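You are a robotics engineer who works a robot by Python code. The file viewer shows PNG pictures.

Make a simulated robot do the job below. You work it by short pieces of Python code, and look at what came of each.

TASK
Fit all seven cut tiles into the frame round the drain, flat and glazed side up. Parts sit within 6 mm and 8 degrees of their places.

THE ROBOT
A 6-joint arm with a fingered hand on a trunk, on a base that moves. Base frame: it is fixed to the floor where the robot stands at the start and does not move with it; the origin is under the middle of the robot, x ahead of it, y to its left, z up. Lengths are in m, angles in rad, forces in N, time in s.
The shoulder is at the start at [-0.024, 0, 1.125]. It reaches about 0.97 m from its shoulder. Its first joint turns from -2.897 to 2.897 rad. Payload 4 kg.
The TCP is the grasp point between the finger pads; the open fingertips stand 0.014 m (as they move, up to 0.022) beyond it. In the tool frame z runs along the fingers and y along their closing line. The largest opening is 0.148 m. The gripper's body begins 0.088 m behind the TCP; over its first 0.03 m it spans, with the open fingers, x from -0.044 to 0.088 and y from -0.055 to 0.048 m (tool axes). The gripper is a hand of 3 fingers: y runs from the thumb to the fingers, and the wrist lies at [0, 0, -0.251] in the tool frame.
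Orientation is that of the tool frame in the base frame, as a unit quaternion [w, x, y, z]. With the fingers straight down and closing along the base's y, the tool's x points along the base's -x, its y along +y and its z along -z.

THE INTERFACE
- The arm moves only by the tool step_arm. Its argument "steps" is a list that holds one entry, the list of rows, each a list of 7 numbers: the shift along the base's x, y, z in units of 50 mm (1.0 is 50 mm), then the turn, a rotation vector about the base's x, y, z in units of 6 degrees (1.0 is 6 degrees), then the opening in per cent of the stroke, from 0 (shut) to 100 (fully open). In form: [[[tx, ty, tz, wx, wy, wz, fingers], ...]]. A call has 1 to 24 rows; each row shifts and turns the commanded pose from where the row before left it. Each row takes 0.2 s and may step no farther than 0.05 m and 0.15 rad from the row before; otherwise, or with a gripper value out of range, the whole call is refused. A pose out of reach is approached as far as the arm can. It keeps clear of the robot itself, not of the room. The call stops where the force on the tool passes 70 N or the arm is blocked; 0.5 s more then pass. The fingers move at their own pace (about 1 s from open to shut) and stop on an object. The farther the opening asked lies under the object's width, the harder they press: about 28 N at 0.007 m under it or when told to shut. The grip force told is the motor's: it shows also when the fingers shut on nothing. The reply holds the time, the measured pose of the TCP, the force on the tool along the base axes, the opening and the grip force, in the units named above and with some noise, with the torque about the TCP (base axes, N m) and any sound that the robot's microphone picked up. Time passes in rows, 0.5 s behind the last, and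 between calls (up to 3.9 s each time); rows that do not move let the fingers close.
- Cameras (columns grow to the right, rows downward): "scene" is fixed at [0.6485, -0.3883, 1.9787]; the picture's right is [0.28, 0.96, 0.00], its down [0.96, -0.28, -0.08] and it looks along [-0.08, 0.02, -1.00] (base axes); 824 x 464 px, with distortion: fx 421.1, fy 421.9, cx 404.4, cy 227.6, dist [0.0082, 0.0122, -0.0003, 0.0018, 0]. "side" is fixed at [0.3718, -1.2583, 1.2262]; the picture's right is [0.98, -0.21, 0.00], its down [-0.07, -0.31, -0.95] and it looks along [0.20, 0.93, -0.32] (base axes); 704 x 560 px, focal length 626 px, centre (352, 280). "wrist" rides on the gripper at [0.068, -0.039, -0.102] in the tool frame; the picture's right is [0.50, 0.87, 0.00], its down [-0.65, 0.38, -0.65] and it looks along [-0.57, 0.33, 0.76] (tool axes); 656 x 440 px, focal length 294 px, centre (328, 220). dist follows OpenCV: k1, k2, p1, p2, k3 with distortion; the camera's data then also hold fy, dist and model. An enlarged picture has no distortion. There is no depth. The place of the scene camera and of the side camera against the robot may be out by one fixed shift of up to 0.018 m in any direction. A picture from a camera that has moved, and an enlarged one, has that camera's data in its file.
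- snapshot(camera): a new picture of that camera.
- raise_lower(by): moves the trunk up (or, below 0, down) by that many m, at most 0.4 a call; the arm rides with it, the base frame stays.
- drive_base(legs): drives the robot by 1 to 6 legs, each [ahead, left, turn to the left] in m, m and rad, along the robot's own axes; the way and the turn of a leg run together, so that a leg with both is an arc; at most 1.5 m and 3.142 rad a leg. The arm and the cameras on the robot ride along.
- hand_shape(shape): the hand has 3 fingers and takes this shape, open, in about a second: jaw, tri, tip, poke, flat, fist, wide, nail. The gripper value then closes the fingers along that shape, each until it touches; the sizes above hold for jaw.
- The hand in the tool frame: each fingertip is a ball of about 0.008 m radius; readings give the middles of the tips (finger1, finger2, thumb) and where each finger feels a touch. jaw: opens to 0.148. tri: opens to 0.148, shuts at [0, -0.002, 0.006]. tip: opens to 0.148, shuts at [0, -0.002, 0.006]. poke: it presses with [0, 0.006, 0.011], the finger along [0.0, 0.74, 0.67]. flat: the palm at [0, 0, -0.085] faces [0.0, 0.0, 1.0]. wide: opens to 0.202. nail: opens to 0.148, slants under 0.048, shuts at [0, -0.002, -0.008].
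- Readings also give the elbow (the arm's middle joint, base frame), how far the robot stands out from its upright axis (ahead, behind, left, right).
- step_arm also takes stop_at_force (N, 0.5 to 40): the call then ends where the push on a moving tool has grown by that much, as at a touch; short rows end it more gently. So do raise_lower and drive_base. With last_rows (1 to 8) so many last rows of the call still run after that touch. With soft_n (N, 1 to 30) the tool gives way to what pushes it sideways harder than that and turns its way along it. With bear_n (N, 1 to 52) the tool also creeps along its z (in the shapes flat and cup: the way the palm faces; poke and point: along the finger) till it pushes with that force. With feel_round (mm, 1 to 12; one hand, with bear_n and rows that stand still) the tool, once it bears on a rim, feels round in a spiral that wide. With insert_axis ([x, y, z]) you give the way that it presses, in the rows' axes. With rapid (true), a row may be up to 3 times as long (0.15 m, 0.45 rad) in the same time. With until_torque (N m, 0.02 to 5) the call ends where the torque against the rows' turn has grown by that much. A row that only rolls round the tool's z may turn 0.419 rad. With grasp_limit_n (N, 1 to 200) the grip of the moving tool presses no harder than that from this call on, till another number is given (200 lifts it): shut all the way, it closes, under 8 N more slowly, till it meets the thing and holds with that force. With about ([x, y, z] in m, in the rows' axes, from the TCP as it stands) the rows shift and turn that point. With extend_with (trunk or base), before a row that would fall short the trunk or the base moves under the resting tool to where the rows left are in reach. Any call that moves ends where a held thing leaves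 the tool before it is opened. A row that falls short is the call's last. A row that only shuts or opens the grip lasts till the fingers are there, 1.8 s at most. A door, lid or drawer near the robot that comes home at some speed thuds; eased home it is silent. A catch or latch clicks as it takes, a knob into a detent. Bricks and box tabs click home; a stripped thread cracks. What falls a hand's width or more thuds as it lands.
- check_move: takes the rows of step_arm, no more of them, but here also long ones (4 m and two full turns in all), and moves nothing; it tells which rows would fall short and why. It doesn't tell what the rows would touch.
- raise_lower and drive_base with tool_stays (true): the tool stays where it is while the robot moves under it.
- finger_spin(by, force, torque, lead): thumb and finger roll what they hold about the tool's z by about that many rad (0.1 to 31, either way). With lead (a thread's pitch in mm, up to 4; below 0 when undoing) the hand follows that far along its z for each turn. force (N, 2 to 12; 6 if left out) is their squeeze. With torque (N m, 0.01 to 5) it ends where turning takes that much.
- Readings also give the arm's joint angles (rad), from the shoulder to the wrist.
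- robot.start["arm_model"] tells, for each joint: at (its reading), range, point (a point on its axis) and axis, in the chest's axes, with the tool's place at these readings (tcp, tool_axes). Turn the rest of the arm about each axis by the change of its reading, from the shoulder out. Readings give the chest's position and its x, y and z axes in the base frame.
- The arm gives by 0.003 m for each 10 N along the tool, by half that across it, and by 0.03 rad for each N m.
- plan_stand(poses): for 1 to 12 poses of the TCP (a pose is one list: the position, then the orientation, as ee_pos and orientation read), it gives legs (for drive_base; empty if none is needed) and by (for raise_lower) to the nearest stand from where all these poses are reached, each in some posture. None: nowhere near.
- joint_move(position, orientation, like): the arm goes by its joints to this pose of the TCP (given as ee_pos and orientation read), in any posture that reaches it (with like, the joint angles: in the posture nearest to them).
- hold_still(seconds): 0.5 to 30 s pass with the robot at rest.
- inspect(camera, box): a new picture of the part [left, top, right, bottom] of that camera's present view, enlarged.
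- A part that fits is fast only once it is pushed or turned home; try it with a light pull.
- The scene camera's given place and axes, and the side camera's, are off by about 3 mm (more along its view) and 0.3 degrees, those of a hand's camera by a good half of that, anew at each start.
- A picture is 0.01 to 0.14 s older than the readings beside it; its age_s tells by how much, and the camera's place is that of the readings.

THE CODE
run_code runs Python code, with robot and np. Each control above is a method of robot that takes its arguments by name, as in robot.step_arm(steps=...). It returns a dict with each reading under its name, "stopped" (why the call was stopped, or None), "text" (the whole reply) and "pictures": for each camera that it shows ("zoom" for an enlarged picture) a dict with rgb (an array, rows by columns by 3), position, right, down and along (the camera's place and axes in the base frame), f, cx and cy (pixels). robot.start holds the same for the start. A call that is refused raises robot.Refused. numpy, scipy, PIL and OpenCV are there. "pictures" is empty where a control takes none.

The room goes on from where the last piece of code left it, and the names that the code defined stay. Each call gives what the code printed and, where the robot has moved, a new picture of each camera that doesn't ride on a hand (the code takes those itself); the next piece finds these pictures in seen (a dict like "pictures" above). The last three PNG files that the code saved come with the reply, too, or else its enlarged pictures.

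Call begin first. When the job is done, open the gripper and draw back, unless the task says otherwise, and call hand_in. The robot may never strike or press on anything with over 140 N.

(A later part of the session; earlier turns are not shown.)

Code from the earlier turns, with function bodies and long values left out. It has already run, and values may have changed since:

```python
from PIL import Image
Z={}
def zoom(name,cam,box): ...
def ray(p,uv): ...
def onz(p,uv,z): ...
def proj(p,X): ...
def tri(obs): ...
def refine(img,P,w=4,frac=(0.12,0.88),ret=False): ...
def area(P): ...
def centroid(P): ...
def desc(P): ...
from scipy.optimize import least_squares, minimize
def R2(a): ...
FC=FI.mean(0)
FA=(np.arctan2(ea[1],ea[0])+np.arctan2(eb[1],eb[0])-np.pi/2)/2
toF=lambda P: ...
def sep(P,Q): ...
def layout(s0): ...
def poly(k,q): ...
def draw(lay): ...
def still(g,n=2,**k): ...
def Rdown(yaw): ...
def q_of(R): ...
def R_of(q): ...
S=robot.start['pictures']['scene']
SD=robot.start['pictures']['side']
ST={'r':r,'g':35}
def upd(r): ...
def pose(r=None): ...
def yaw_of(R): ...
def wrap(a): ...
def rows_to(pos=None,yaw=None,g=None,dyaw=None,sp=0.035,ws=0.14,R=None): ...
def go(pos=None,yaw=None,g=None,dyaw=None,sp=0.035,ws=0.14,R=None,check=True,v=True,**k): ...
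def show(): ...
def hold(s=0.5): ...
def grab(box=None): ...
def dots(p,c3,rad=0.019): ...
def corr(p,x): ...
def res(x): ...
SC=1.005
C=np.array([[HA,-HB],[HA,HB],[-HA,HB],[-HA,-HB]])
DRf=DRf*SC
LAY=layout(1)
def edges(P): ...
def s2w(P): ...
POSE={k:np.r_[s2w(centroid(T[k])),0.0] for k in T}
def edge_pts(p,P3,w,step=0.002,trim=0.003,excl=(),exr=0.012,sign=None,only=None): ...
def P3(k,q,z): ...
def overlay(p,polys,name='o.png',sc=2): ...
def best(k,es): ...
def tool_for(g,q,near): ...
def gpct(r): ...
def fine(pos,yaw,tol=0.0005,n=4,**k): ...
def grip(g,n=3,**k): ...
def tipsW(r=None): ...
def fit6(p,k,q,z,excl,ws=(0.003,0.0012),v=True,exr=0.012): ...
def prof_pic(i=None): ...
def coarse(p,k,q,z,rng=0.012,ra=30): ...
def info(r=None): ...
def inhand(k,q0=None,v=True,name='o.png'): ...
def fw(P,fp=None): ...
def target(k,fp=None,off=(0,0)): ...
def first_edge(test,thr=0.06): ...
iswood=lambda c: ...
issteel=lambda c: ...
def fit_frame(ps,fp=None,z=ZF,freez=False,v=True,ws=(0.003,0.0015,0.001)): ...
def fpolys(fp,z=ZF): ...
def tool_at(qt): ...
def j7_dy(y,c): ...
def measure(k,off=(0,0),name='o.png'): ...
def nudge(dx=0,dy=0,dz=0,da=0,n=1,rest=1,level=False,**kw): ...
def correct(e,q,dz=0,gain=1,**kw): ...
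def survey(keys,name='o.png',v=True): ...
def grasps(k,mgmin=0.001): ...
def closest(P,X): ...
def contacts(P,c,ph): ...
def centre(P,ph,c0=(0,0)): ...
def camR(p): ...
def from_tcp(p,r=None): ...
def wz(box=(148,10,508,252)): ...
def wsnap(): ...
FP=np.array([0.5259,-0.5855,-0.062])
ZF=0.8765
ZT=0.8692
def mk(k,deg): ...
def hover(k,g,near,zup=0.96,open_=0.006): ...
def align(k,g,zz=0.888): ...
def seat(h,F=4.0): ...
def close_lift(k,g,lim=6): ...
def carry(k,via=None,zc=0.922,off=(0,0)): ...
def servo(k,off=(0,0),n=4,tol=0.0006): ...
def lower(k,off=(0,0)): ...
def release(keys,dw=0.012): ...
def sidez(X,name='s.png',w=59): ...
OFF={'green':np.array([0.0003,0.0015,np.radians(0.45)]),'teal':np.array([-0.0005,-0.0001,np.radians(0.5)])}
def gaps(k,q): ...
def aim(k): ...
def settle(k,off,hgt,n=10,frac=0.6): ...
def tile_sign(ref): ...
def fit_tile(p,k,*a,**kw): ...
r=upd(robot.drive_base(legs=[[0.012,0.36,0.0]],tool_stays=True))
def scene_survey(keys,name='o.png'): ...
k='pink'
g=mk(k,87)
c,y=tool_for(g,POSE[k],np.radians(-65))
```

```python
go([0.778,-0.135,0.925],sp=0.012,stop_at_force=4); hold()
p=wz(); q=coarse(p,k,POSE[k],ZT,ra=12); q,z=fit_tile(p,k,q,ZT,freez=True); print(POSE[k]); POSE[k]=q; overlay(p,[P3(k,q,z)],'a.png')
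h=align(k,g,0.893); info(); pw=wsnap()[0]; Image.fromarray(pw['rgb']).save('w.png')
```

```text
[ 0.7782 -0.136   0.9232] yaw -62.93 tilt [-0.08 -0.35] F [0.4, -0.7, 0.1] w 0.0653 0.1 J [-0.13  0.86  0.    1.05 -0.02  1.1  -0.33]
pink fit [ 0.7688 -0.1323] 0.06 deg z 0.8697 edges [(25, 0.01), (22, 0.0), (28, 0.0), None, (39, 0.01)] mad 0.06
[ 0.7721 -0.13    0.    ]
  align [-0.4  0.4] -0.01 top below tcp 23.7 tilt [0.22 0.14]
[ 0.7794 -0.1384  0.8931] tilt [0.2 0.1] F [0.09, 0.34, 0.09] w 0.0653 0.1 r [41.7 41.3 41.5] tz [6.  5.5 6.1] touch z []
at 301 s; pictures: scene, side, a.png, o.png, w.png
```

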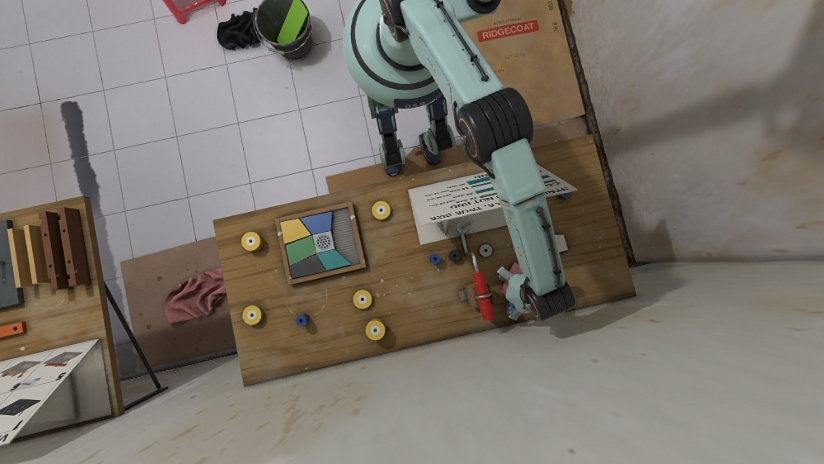

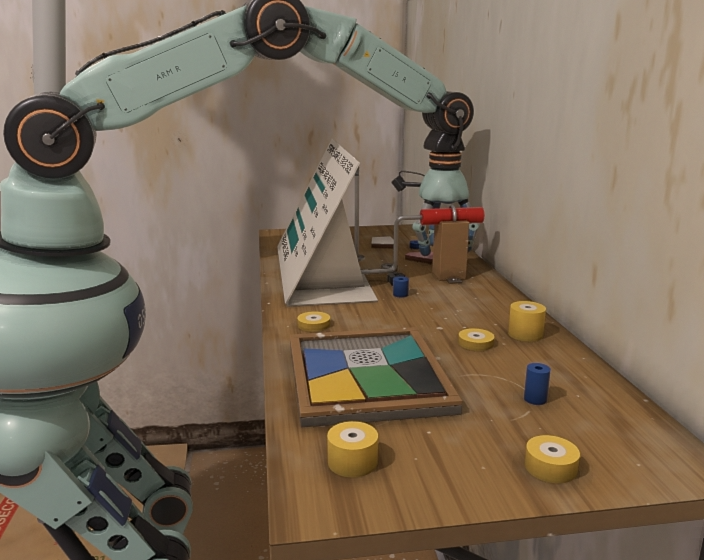

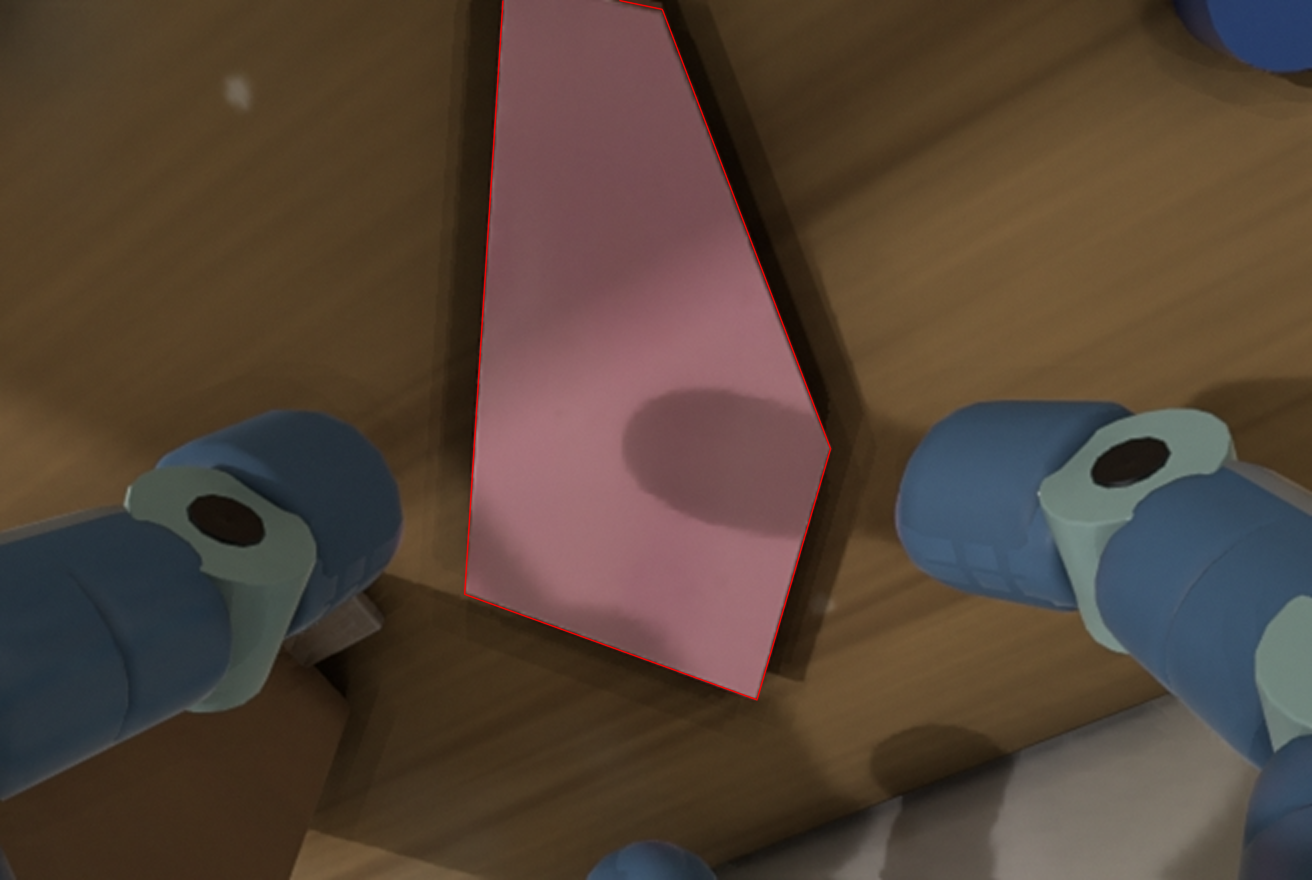

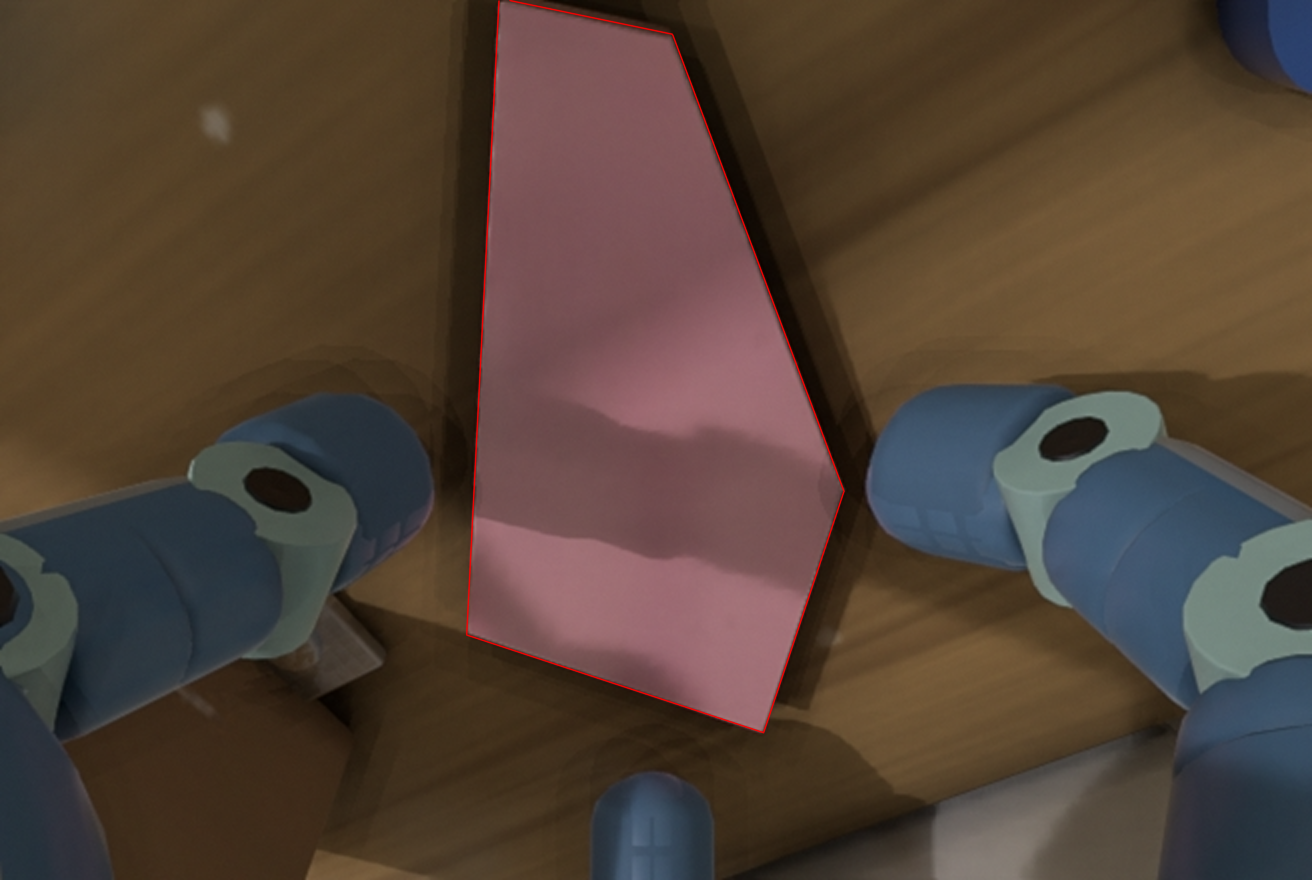

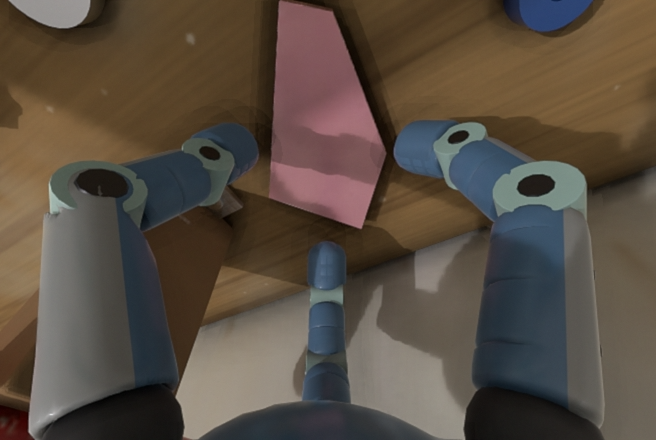

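```python
seat(h,F=5); close_lift(k,g); hold(4); info(); _=inhand(k)
```

```text
[ 0.7806 -0.1393  0.876 ] tilt [-0.4  0.2] F [0.13, 0.01, 0.58] w 0.0654 0.1 r [40.  40.8 41.5] tz [6.3 6.  6.1] touch z [None, 15.7, None] 
[ 0.7802 -0.1392  0.8758] tilt [-0.3  0.3] F [0.65, -0.05, 2.11] w 0.0653 0.0 r [41.2 40.8 41.5] tz [6.6 6.  6.1] touch z [16.0, 15.3, None] 
[ 0.7804 -0.1396  0.8756] tilt [-0.2  0.3] F [0.2, -0.74, 2.92] w 0.0653 0.2 r [39.5 40.8 41.5] tz [5.5 6.  6.1] touch z [None, 14.9, None] 
[ 0.7805 -0.1399  0.8756] tilt [-0.2  0.4] F [0.33, -0.26, 4.65] w 0.0646 0.0 r [40.1 40.8 41.5] tz [6.  6.  6.1] touch z [15.1, 14.8, None] 
[ 0.7807 -0.1392  0.8755] tilt [0.1 0.1] F [-0.46, -0.9, 6.66] w 0.065 0.1 r [40.1 40.8 41.5] tz [6.  6.  6.1] touch z [14.9, 15.6, None] 
[ 0.7801 -0.1377  0.8735] tilt [-0.1  0.1] F [0.94, -0.56, 5.63] w 0.0555 5.9 r [36.2 35.6 35.2] tz [4.8 5.2 6.1] touch z [4.9, 10.9, 6.4] 
pink flat fit [ 0.7689 -0.1316] 0.25 z 0.8684 | 6dof [ 0.7689 -0.1316  0.8685] yaw,tilt [ 0.16  0.42 -0.13] mad 0.05 [30 43 41  9 57]
  in hand [-10.59  -7.21] 63.18 top below tcp 5.08
[ 0.7806 -0.1378  0.884 ] tilt [-0.3  0.3] F [0.12, 0.47, -0.74] w 0.055 5.5 r [36.  33.6 35.2] tz [6.  6.  6.1] touch z [5.8, 6.3, 6.6] 
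pink flat fit [ 0.7684 -0.1315] 0.92 z 0.8784 | 6dof [ 0.7685 -0.1316  0.8788] yaw,tilt [0.76 0.94 0.18] mad 0.06 [28 43 41  3 58]
  in hand [-11.15  -7.98] 63.85 top below tcp 5.55
[ 0.7806 -0.1378  0.8837] tilt [-0.3  0.3] F [-0.12, -0.04, -0.68] w 0.0547 6.1 r [35.2 35.  35.2] tz [6.4 5.8 6.1] touch z [6.2, 5.2, 5.4] 
pink flat fit [ 0.7685 -0.1317] 0.78 z 0.8780 | 6dof [ 0.7686 -0.1318  0.8784] yaw,tilt [0.64 0.79 0.4 ] mad 0.05 [29 42 41  4 57]
  in hand [-10.94  -8.04] 63.71 top below tcp 5.71
at 315 s; pictures: scene, side, o.png
```

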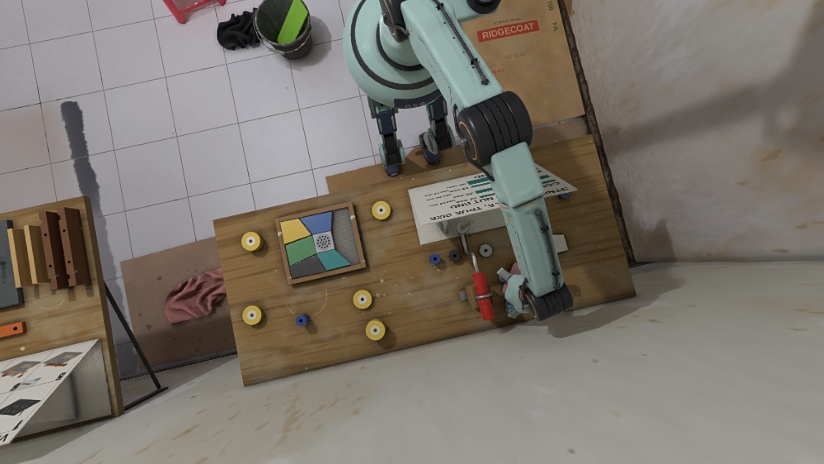

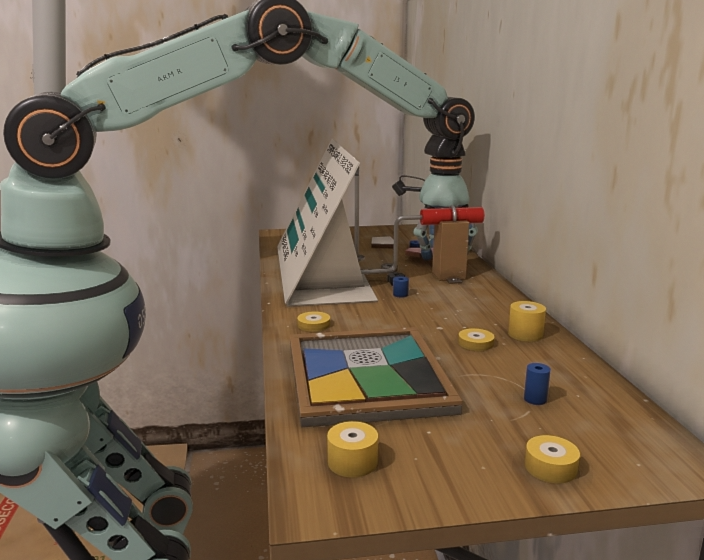

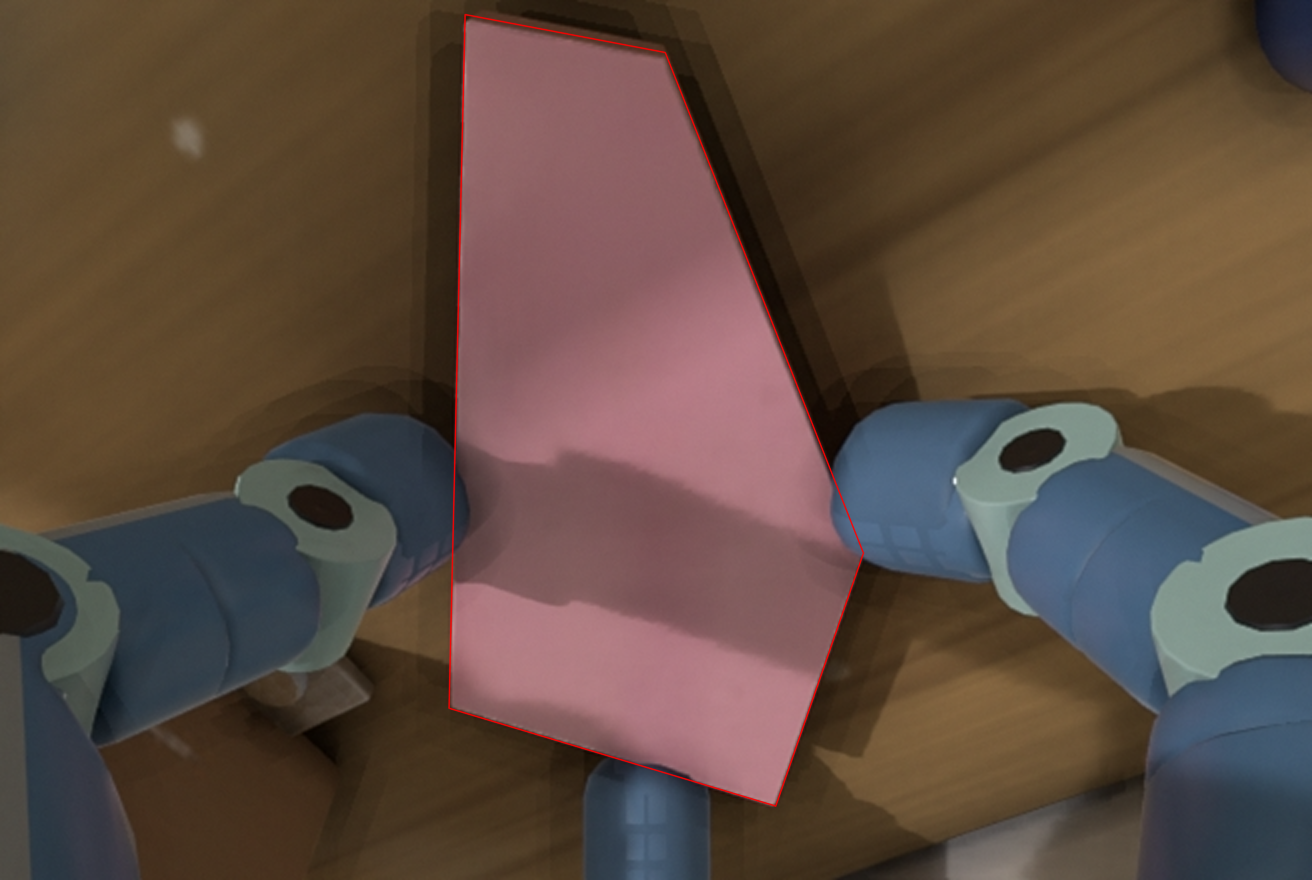

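```python
def path(pts,sp=0.015):
    for P in pts:
        r=go(P,sp=sp,v=False); info()
        if r['stopped']: raise RuntimeError('stop')
off=aim(k)
path([[0.778,-0.136,0.93],[0.76,-0.135,1.027]],sp=0.01); path([[0.745,-0.34,1.027],[0.72,-0.44,0.935]],sp=0.016)
carry(k,via=(0.62,-0.52),zc=0.925,off=off); servo(k,off,n=3,tol=0.0008)
```

```text
aim [-0.41  0.19] {'fa': np.float64(2.4), 'fb': np.float64(1.8), 'drain': np.float64(2.6), 'blue': np.float64(2.1), 'teal': np.float64(1.9), 'white': np.float64(2.0)}
[ 0.7772 -0.1361  0.9297] tilt [ 0.1 -0.3] F [1.1, -0.8, -1.0] w 0.0547 6.0 r [35.2 35.  35.2] tz [6.4 5.8 6.1] touch z [5.3, 6.2, 6.3] 
[ 0.7595 -0.1336  1.0271] tilt [-0.2 -0. ] F [0.3, -0.4, -0.4] w 0.0547 6.0 r [35.2 35.  35.2] tz [6.4 5.8 6.1] touch z [6.4, 5.9, 6.3] 
[ 0.7471 -0.343   1.028 ] tilt [-0.1  0.1] F [-0.4, 1.1, -1.0] w 0.0547 5.6 r [35.2 35.6 35.2] tz [6.4 6.2 6.1] touch z [6.8, 5.7, 6.4] 
[ 0.7191 -0.4397  0.936 ] tilt [-0.2 -0. ] F [-0.4, 0.1, -0.2] w 0.0547 6.2 r [35.2 35.6 35.2] tz [6.4 6.2 6.1] touch z [6.3, 5.9, 5.6] 
to [ 0.5387 -0.5241] turn -141.5
[ 0.5378 -0.5236  0.8998] tilt [-0.2 -0.3] F [-0.04, -0.27, -1.17] w 0.0544 5.9 r [35.2 35.  35.2] tz [5.9 6.3 6.1] touch z [6.0, 6.1, 6.2] 
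  in hand [-10.54  -7.6 ] 63.95 top below tcp 6.22
frame [ 0.5263 -0.5854] -3.45 z 0.8786 [(47, -0.2), (51, 0.0), (74, -0.0), (25, 0.0), None, (4, -1.6), (1, -0.9), None] mad 0.13
  to go mm [ 1.64 -0.01] deg -0.01 tile bottom over bed 10.9
  in hand [-10.55  -7.59] 63.97 top below tcp 6.25
frame [ 0.526  -0.5857] -3.45 z 0.8775 [(14, 1.0), (54, 0.0), (88, 0.0), None, None, None, (42, -0.0), (24, 0.1)] mad 0.10
  to go mm [-0.33  0.34] deg -0.03 tile bottom over bed 13.3
at 332 s; pictures: scene, side, o.png
```

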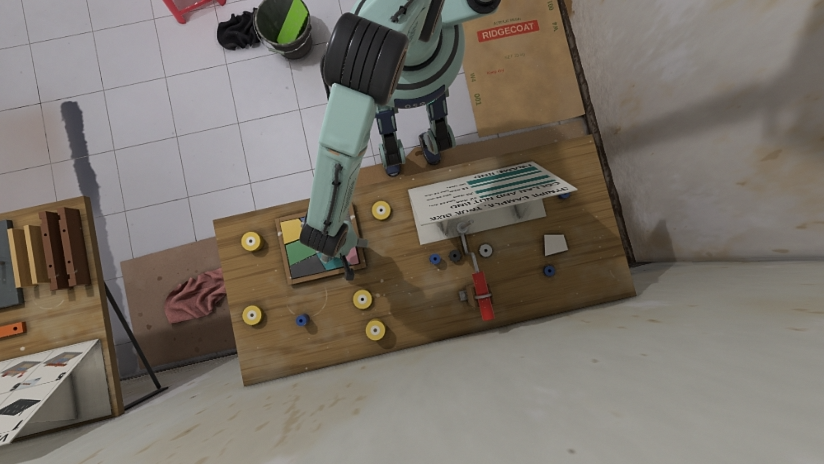

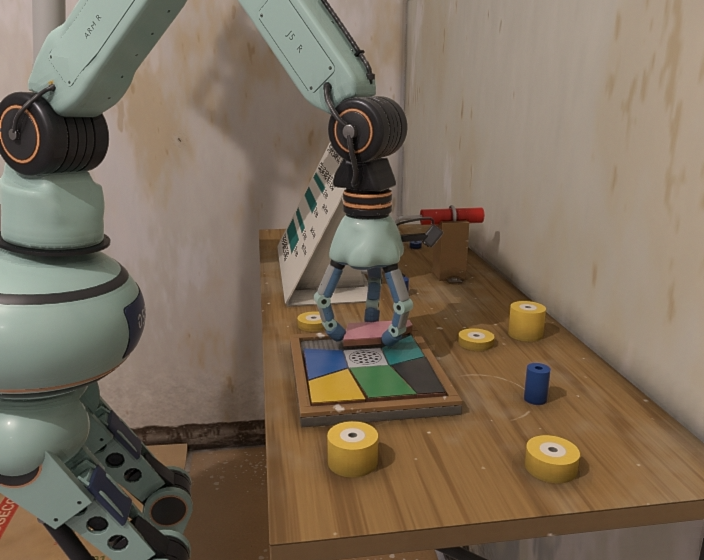

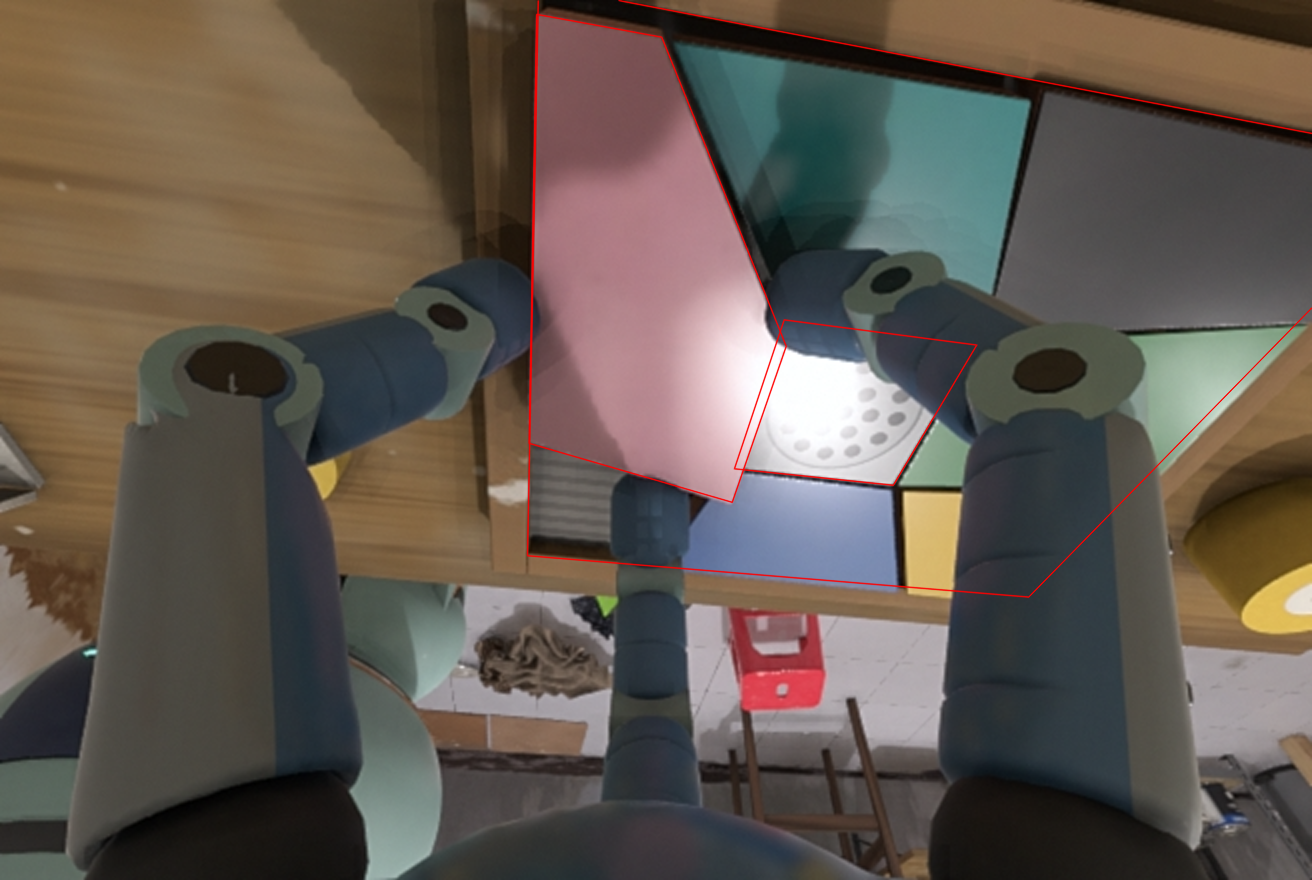

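```python
def fit_frame(ps,fp=None,z=None,freez=False,v=True,ws=(0.003,0.0015,0.001)):
    z=ZF if z is None else z
    fp=np.array(FP if fp is None else fp); ps=ps if isinstance(ps,list) else [ps]
    polys=[(C[::-1],0,iswood),(DRf,0.004,issteel)]
    def inside(P,X,m): t,N,L=edges(P); return (((X-P)*N).sum(1)<m).all()
    for w in ws:
        A=[];Nn=[];O=[];D=[];dz=[];ids=[]
        placed=[fw(poly(j,LAY[j]+OFF[j]),fp) for j in OFF]; held=ST.get('held')
        for p in ps:
          for pi,(P,h,tst) in enumerate(polys):
            t,N,L=edges(P)
            for i,uv in edge_pts(p,np.c_[fw(P,fp),np.full(4,z+h)],w,sign=first_edge(tst),step=0.002):
                if pi==0 and any(inside(Q,onz(p,uv,z+0.004)[:2],0.0018) for Q in placed): continue
                if held is not None and inside(held[0],onz(p,uv,held[1])[:2],0.001): continue
                o,d=ray(p,uv);A.append(P[i]);Nn.append(N[i]);O.append(o);D.append(d);dz.append(h);ids.append(pi*4+i)
        A,Nn,O,D,dz,ids=map(np.array,(A,Nn,O,D,dz,ids))
        def rs(x):
            X=(O+D*(((x[3] if freez else z)+dz-O[:,2])/D[:,2])[:,None])[:,:2]
            return ((((X-x[:2])@R2(x[2]))-A)*Nn).sum(1)*1000
        s=least_squares(lambda x:np.r_[rs(x),(x[3]-ZF)*300,(x[2]-FP[2])*60,(x[:2]-FP[:2])*100],np.r_[fp,z],loss='cauchy',f_scale=max(0.25,w*200),x_scale=[.001,.001,.02,.001])
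        fp=s.x[:3]; z=s.x[3] if freez else z
    e=rs(s.x); ST['held']=None
    if v: print('frame',fp[:2],'%.2f z %.4f'%(np.degrees(fp[2]),z),[(int((ids==i).sum()),round(float(np.median(e[ids==i])),1)) if (ids==i).any() else None for i in range(8)],'mad %.2f'%np.median(np.abs(e)))
    return fp,z
_inhand=inhand
def inhand(k,*a,**kw):
    q,z,p=_inhand(k,*a,**kw); ST['held']=(poly(k,q),z); return q,z,p
servo(k,off,n=2,tol=0.0008); e,q,z,fp,zf=lower(k,off)
```

```text
in hand [-10.58  -7.6 ] 63.99 top below tcp 6.31
frame [ 0.5259 -0.5858] -3.50 z 0.8775 [(12, 1.0), (36, -0.0), (74, 0.0), None, None, None, (40, 0.0), (24, 0.0)] mad 0.08
  to go mm [-0.35  0.27] deg -0.10 tile bottom over bed 13.3
[ 0.5401 -0.5251  0.8964] tilt [-0.1 -0.3] F [0.5, -0.3, 0.4] w 0.0547 5.6 r [36.4 35.  35.2] tz [5.3 6.3 6.1] touch z [6.4, 5.6, 6.3] stopped in row 5: the force on the tool changed by as much as was asked; the commanded pose now lies on the row's line, as far along as the tool got
  in hand [-10.54  -7.35] 64.03 top below tcp 6.19
frame [ 0.5264 -0.5862] -3.48 z 0.8771 [(11, 1.2), (41, 0.0), (82, 0.0), None, None, None, (42, 0.0), (26, 0.0)] mad 0.10
  to go mm [-0.36  0.87] deg -0.12 tile bottom over bed 9.1
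at 334 s; pictures: scene, side, o.png, s.png
```

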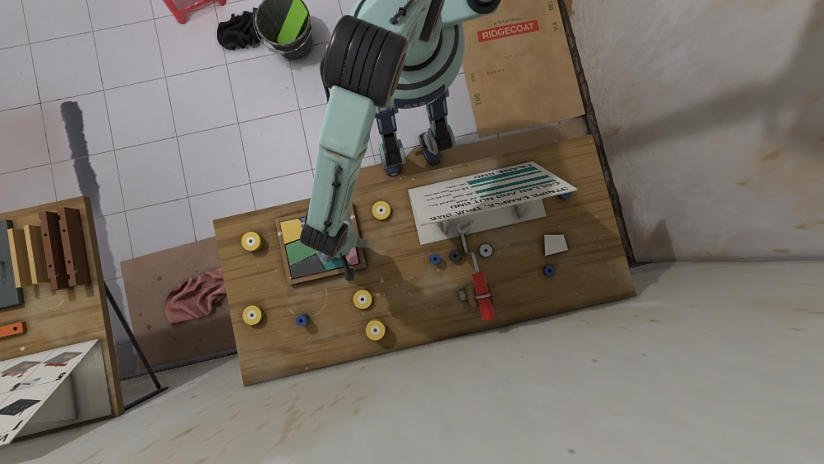

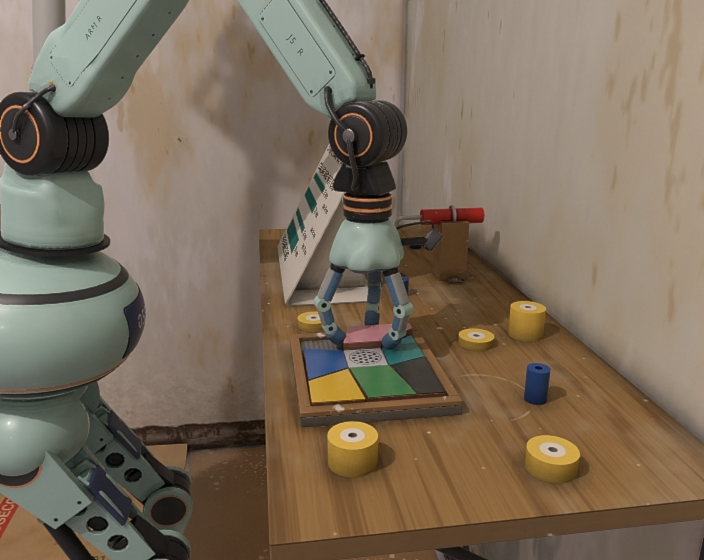

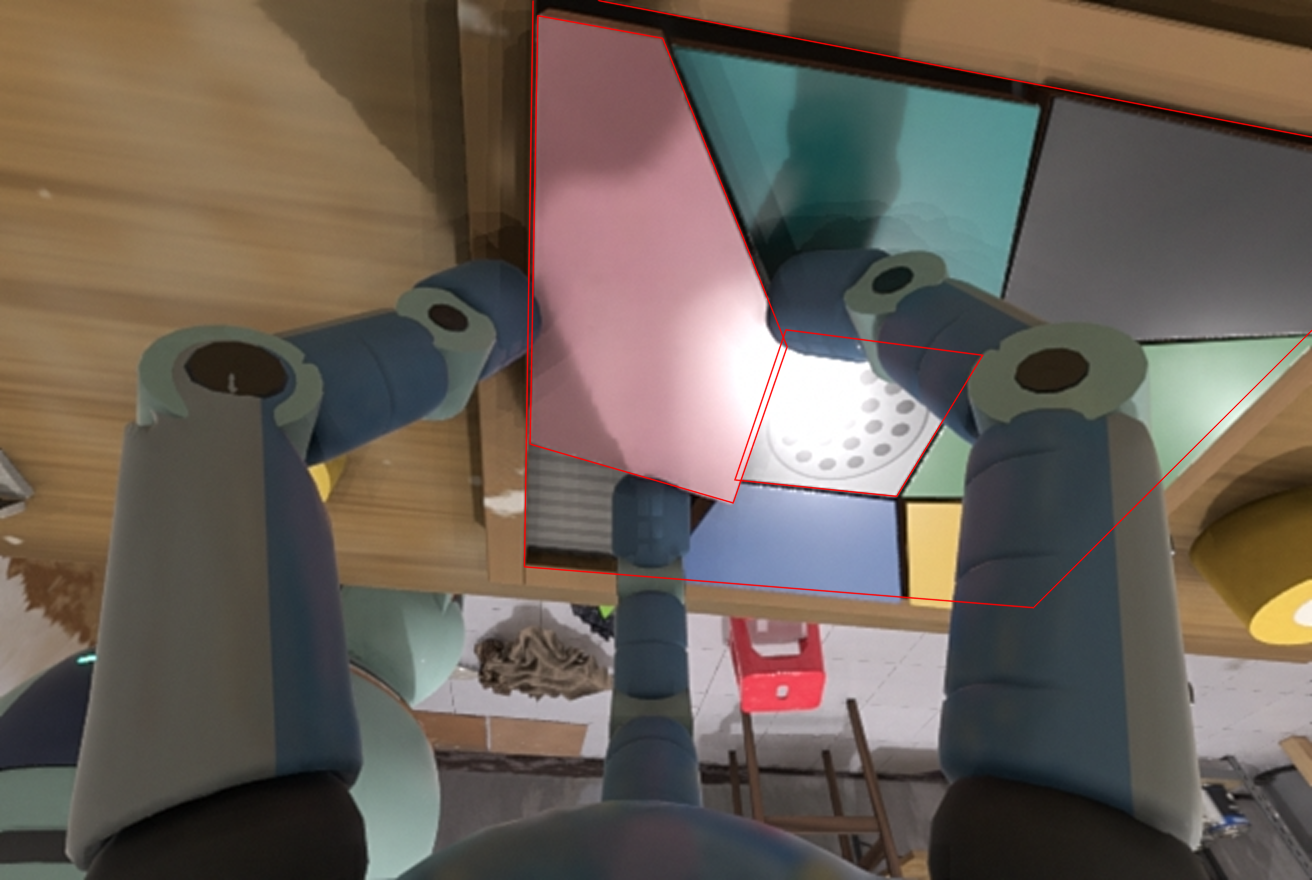

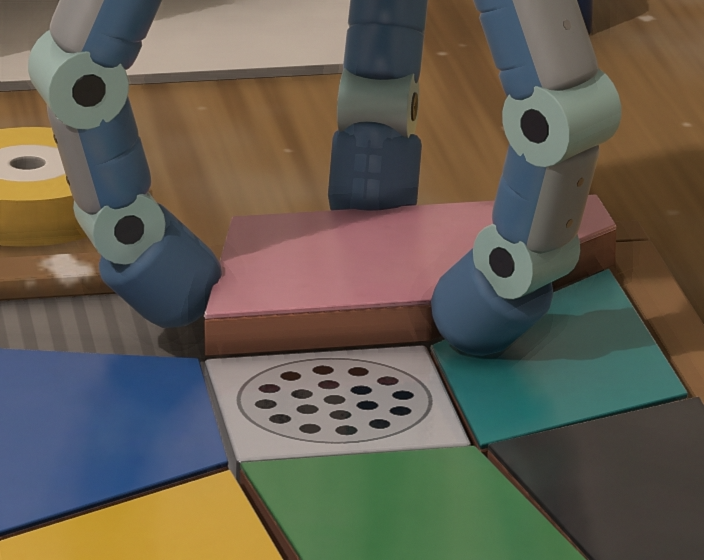

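```python
off=np.array([0.0,0.0002]); nudge(0,0.0005,0.0005,rest=2)
if settle(k,off,0.0096,frac=0.7): o=release(['teal','blue','pink'],dw=0.010)
```

```text
in hand [-10.54  -7.49] 64.02 top below tcp 6.14
  e [-0.35 -0.32] -0.15 deg  h 9.9  min gap 1.32 of 1.63 fb [-0.02, 0.09, -0.85]
[ 0.5408 -0.5232  0.8971] tilt [-0.1  0.1] F [-0.17, 0.13, -0.44] w 0.0642 0.1 r [40.6 40.1 39.6] tz [5.7 6.1 6.1] touch z [] 
[]
frame [ 0.5251 -0.586 ] -3.27 z 0.8769 [(26, 0.6), (129, -0.0), (71, -0.0), None, (6, -0.2), (44, 0.0), (42, 0.1), (18, 0.3)] mad 0.14
  teal off mm [-0.73 -0.64] deg 0.99 free z over drain 1.6
  blue off mm [0.81 0.06] deg -1.30 free z over drain 2.9
  pink off mm [0.62 1.83] deg -0.33 free z over drain -0.1
at 337 s; pictures: scene, side, o.png, s.png
```

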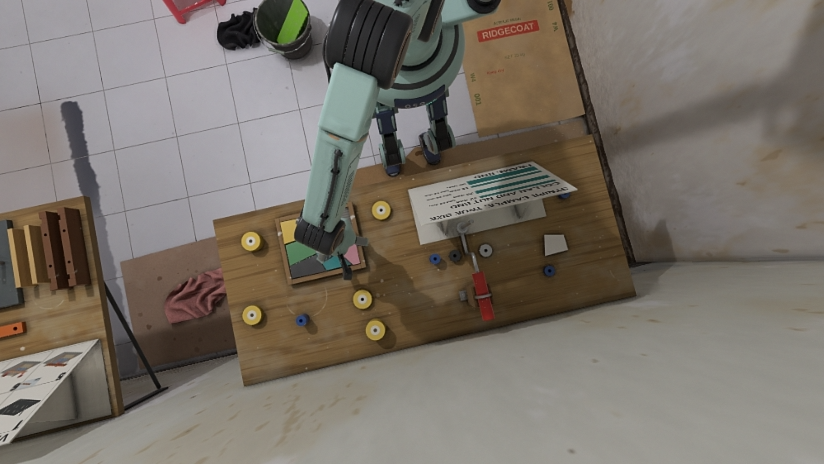

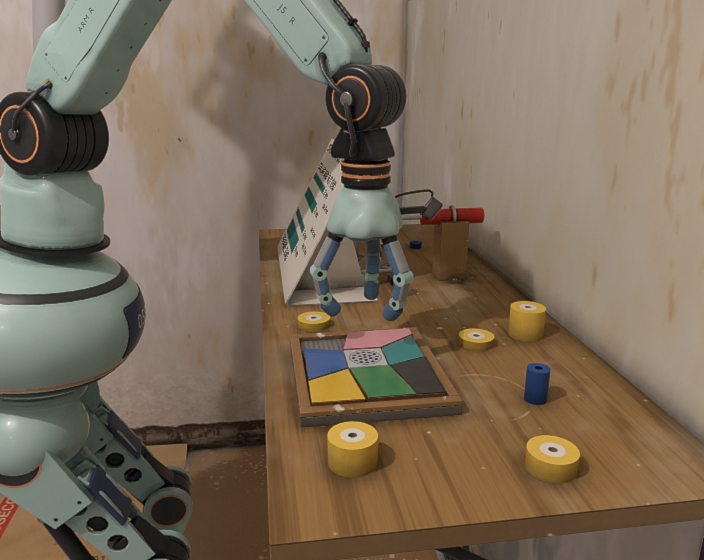

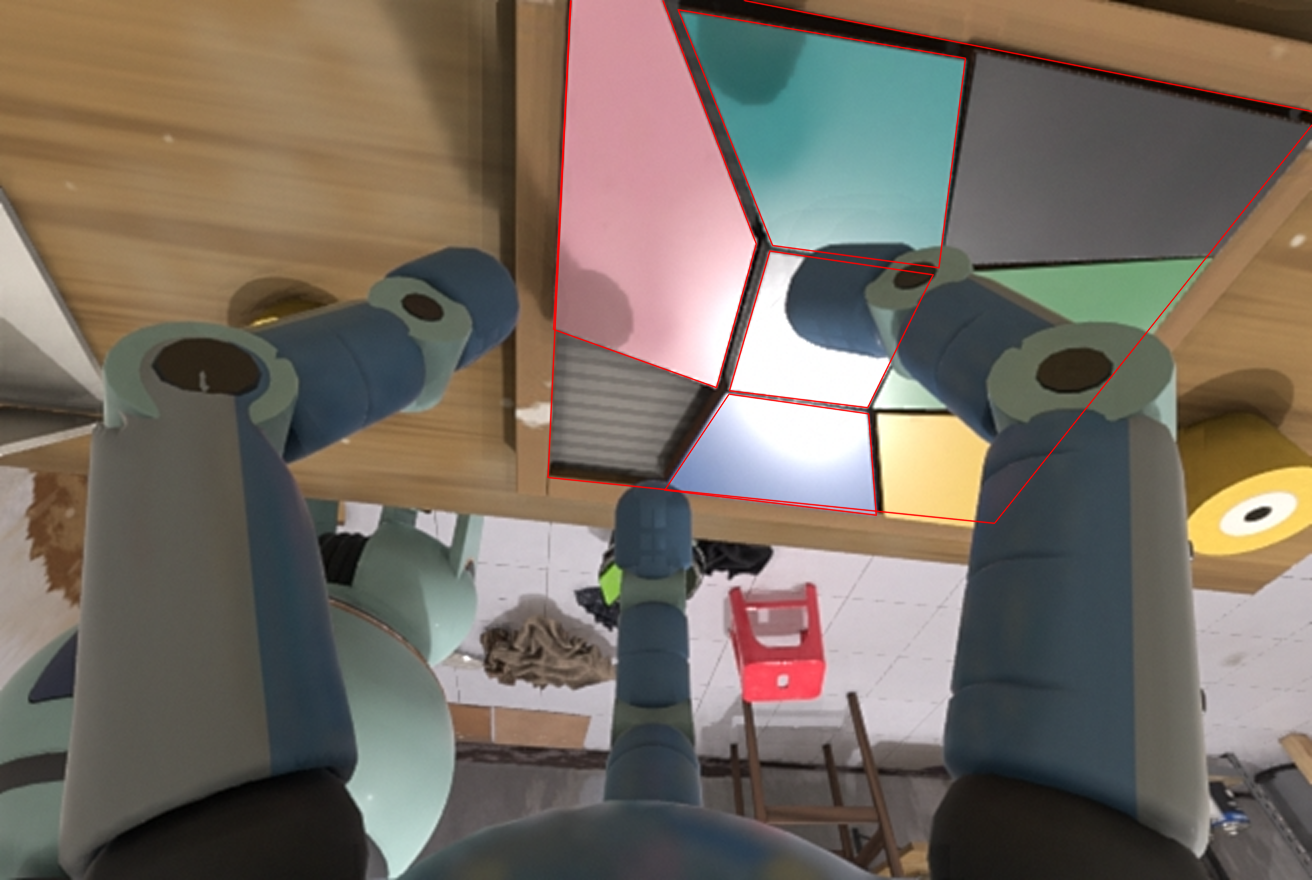

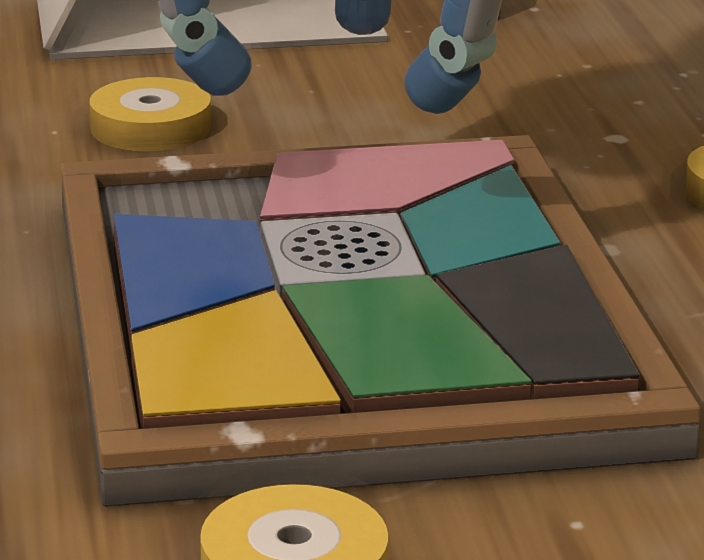

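```python
k='white'; g=mk(k,21); c,y=tool_for(g,POSE[k],np.radians(-129)); print(c,np.degrees(y))
go([0.56,-0.53,1.03],v=False); go([0.72,-0.45,1.03],yaw=y,g=float(gpct(g['r']+0.005)),v=False); go([0.745,-0.34,1.03],v=False); go([0.745,-0.10,1.03],v=False); go([0.72,0.004,1.03],sp=0.02)
OFF.update(scene_survey(['green','teal','dark','yellow','blue','pink'],'a.png'))
go([0.71,0.004,0.96],sp=0.012,stop_at_force=4)
p=zoom('c2','side',[300,40,560,300]); Image.fromarray(p['rgb']).save('s.png')
```

```text
white 21 [-0.9334  0.0487] [(32.2, -23, 15.8), (32.2, 23, 10.4), (32.2, -7, 27.1)]
[0.7017 0.0039] -128.99999999999997
[0.7203 0.0018 1.03  ] yaw -129.33 tilt [-0.26  0.01] F [0.0, 0.4, 0.6] w 0.0568 0.0 J [-0.37  0.69  0.    1.08 -0.04  1.25  1.07]
  green off mm [0.27 1.19] deg 0.47
  teal off mm [-1.07 -0.81] deg 0.69
  dark off mm [0.25 0.7 ] deg -0.76
  yellow off mm [-0.24 -0.88] deg -0.86
  blue off mm [1.03 0.69] deg -0.64
  pink off mm [0.52 1.69] deg -0.17
[0.7088 0.0031 0.9612] yaw -129.07 tilt [0.1  0.05] F [0.5, -0.5, 0.2] w 0.0568 0.0 J [-0.37  0.72  0.    1.23 -0.06  1.07  1.08]
c2 (560, 704, 3) 1347.9 184.0 516.9
at 348 s; pictures: scene, side, a.png, s.png
```

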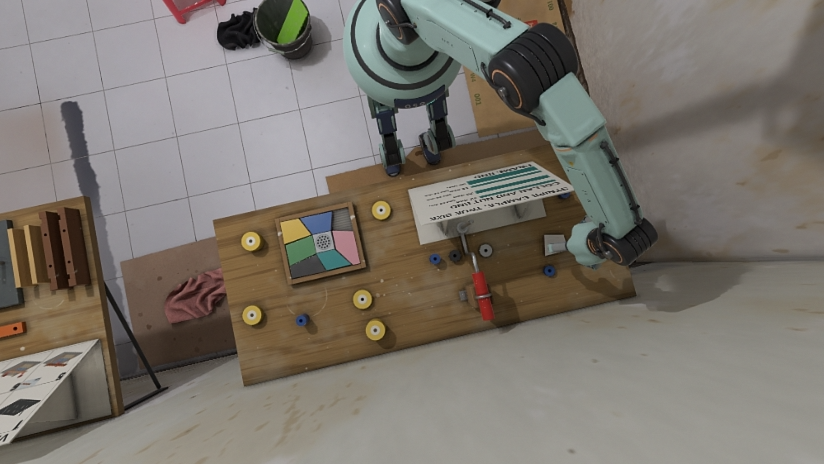

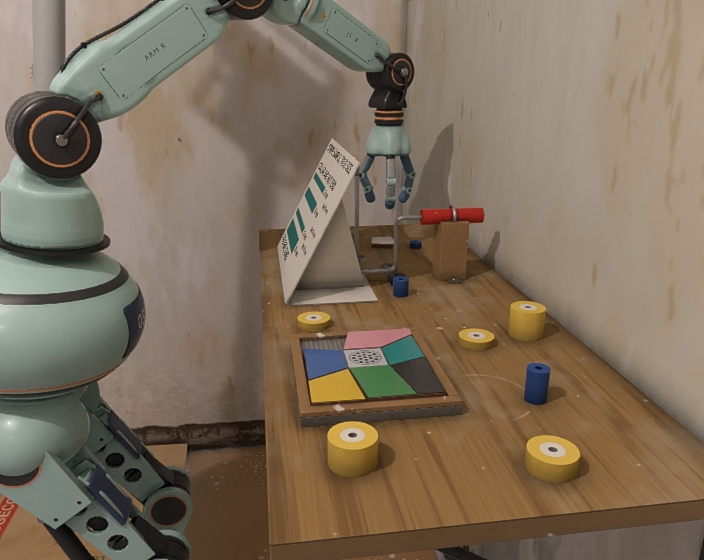

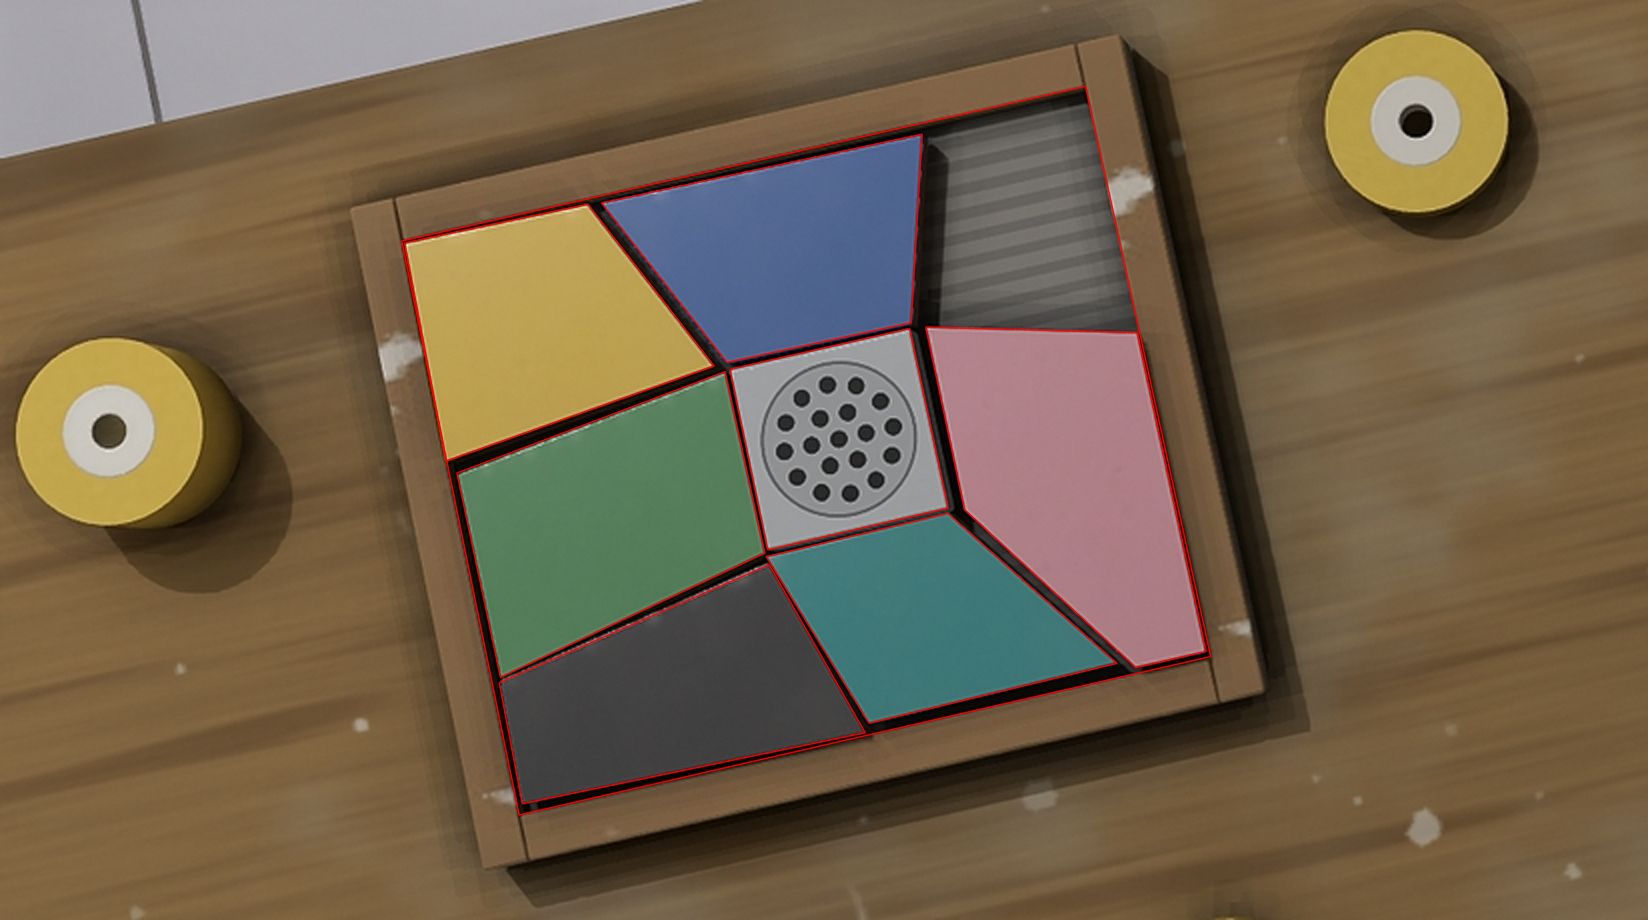

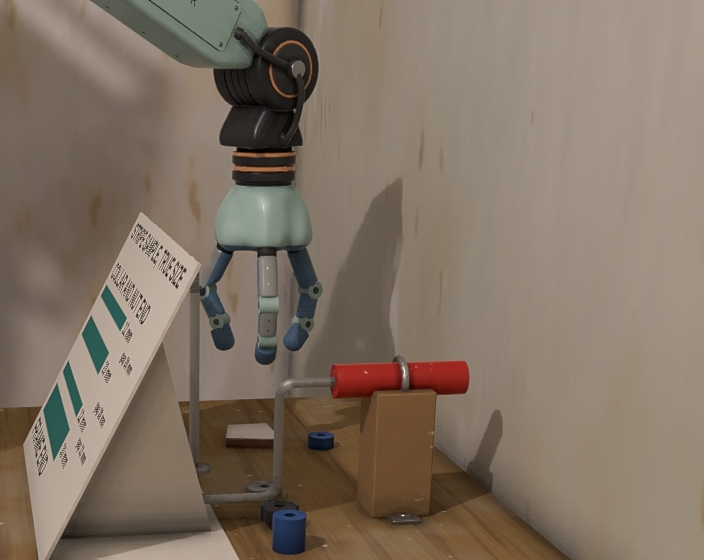

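```python
go([0.702,0.003,0.925],sp=0.012,stop_at_force=4); hold()
p=wz(); q=coarse(p,k,POSE[k],ZT,ra=12); q,z=fit_tile(p,k,q,ZT,freez=True); print(POSE[k]); POSE[k]=q
h=align(k,g,0.893); info()
```

```text
[0.7029 0.0051 0.924 ] yaw -129.07 tilt [-0.1  -0.05] F [-0.2, 0.3, 0.3] w 0.0568 0.0 J [-0.38  0.75  0.    1.28 -0.06  0.98  1.09]
white fit [0.7001 0.0009] 0.00 deg z 0.8690 edges [(29, -0.0), (18, -0.0), (23, 0.01), (25, 0.0)] mad 0.02
[0.7026 0.0038 0.    ]
  align [-0.6  0.2] 0.16 top below tcp 23.4 tilt [-0.05  0.1 ]
[0.6997 0.001  0.8937] tilt [-0.   0.1] F [0.38, 0.05, 0.08] w 0.0568 0.2 r [36.7 36.9 36.9] tz [6.7 5.9 5.7] touch z []
at 352 s; pictures: scene, side, o.png
```

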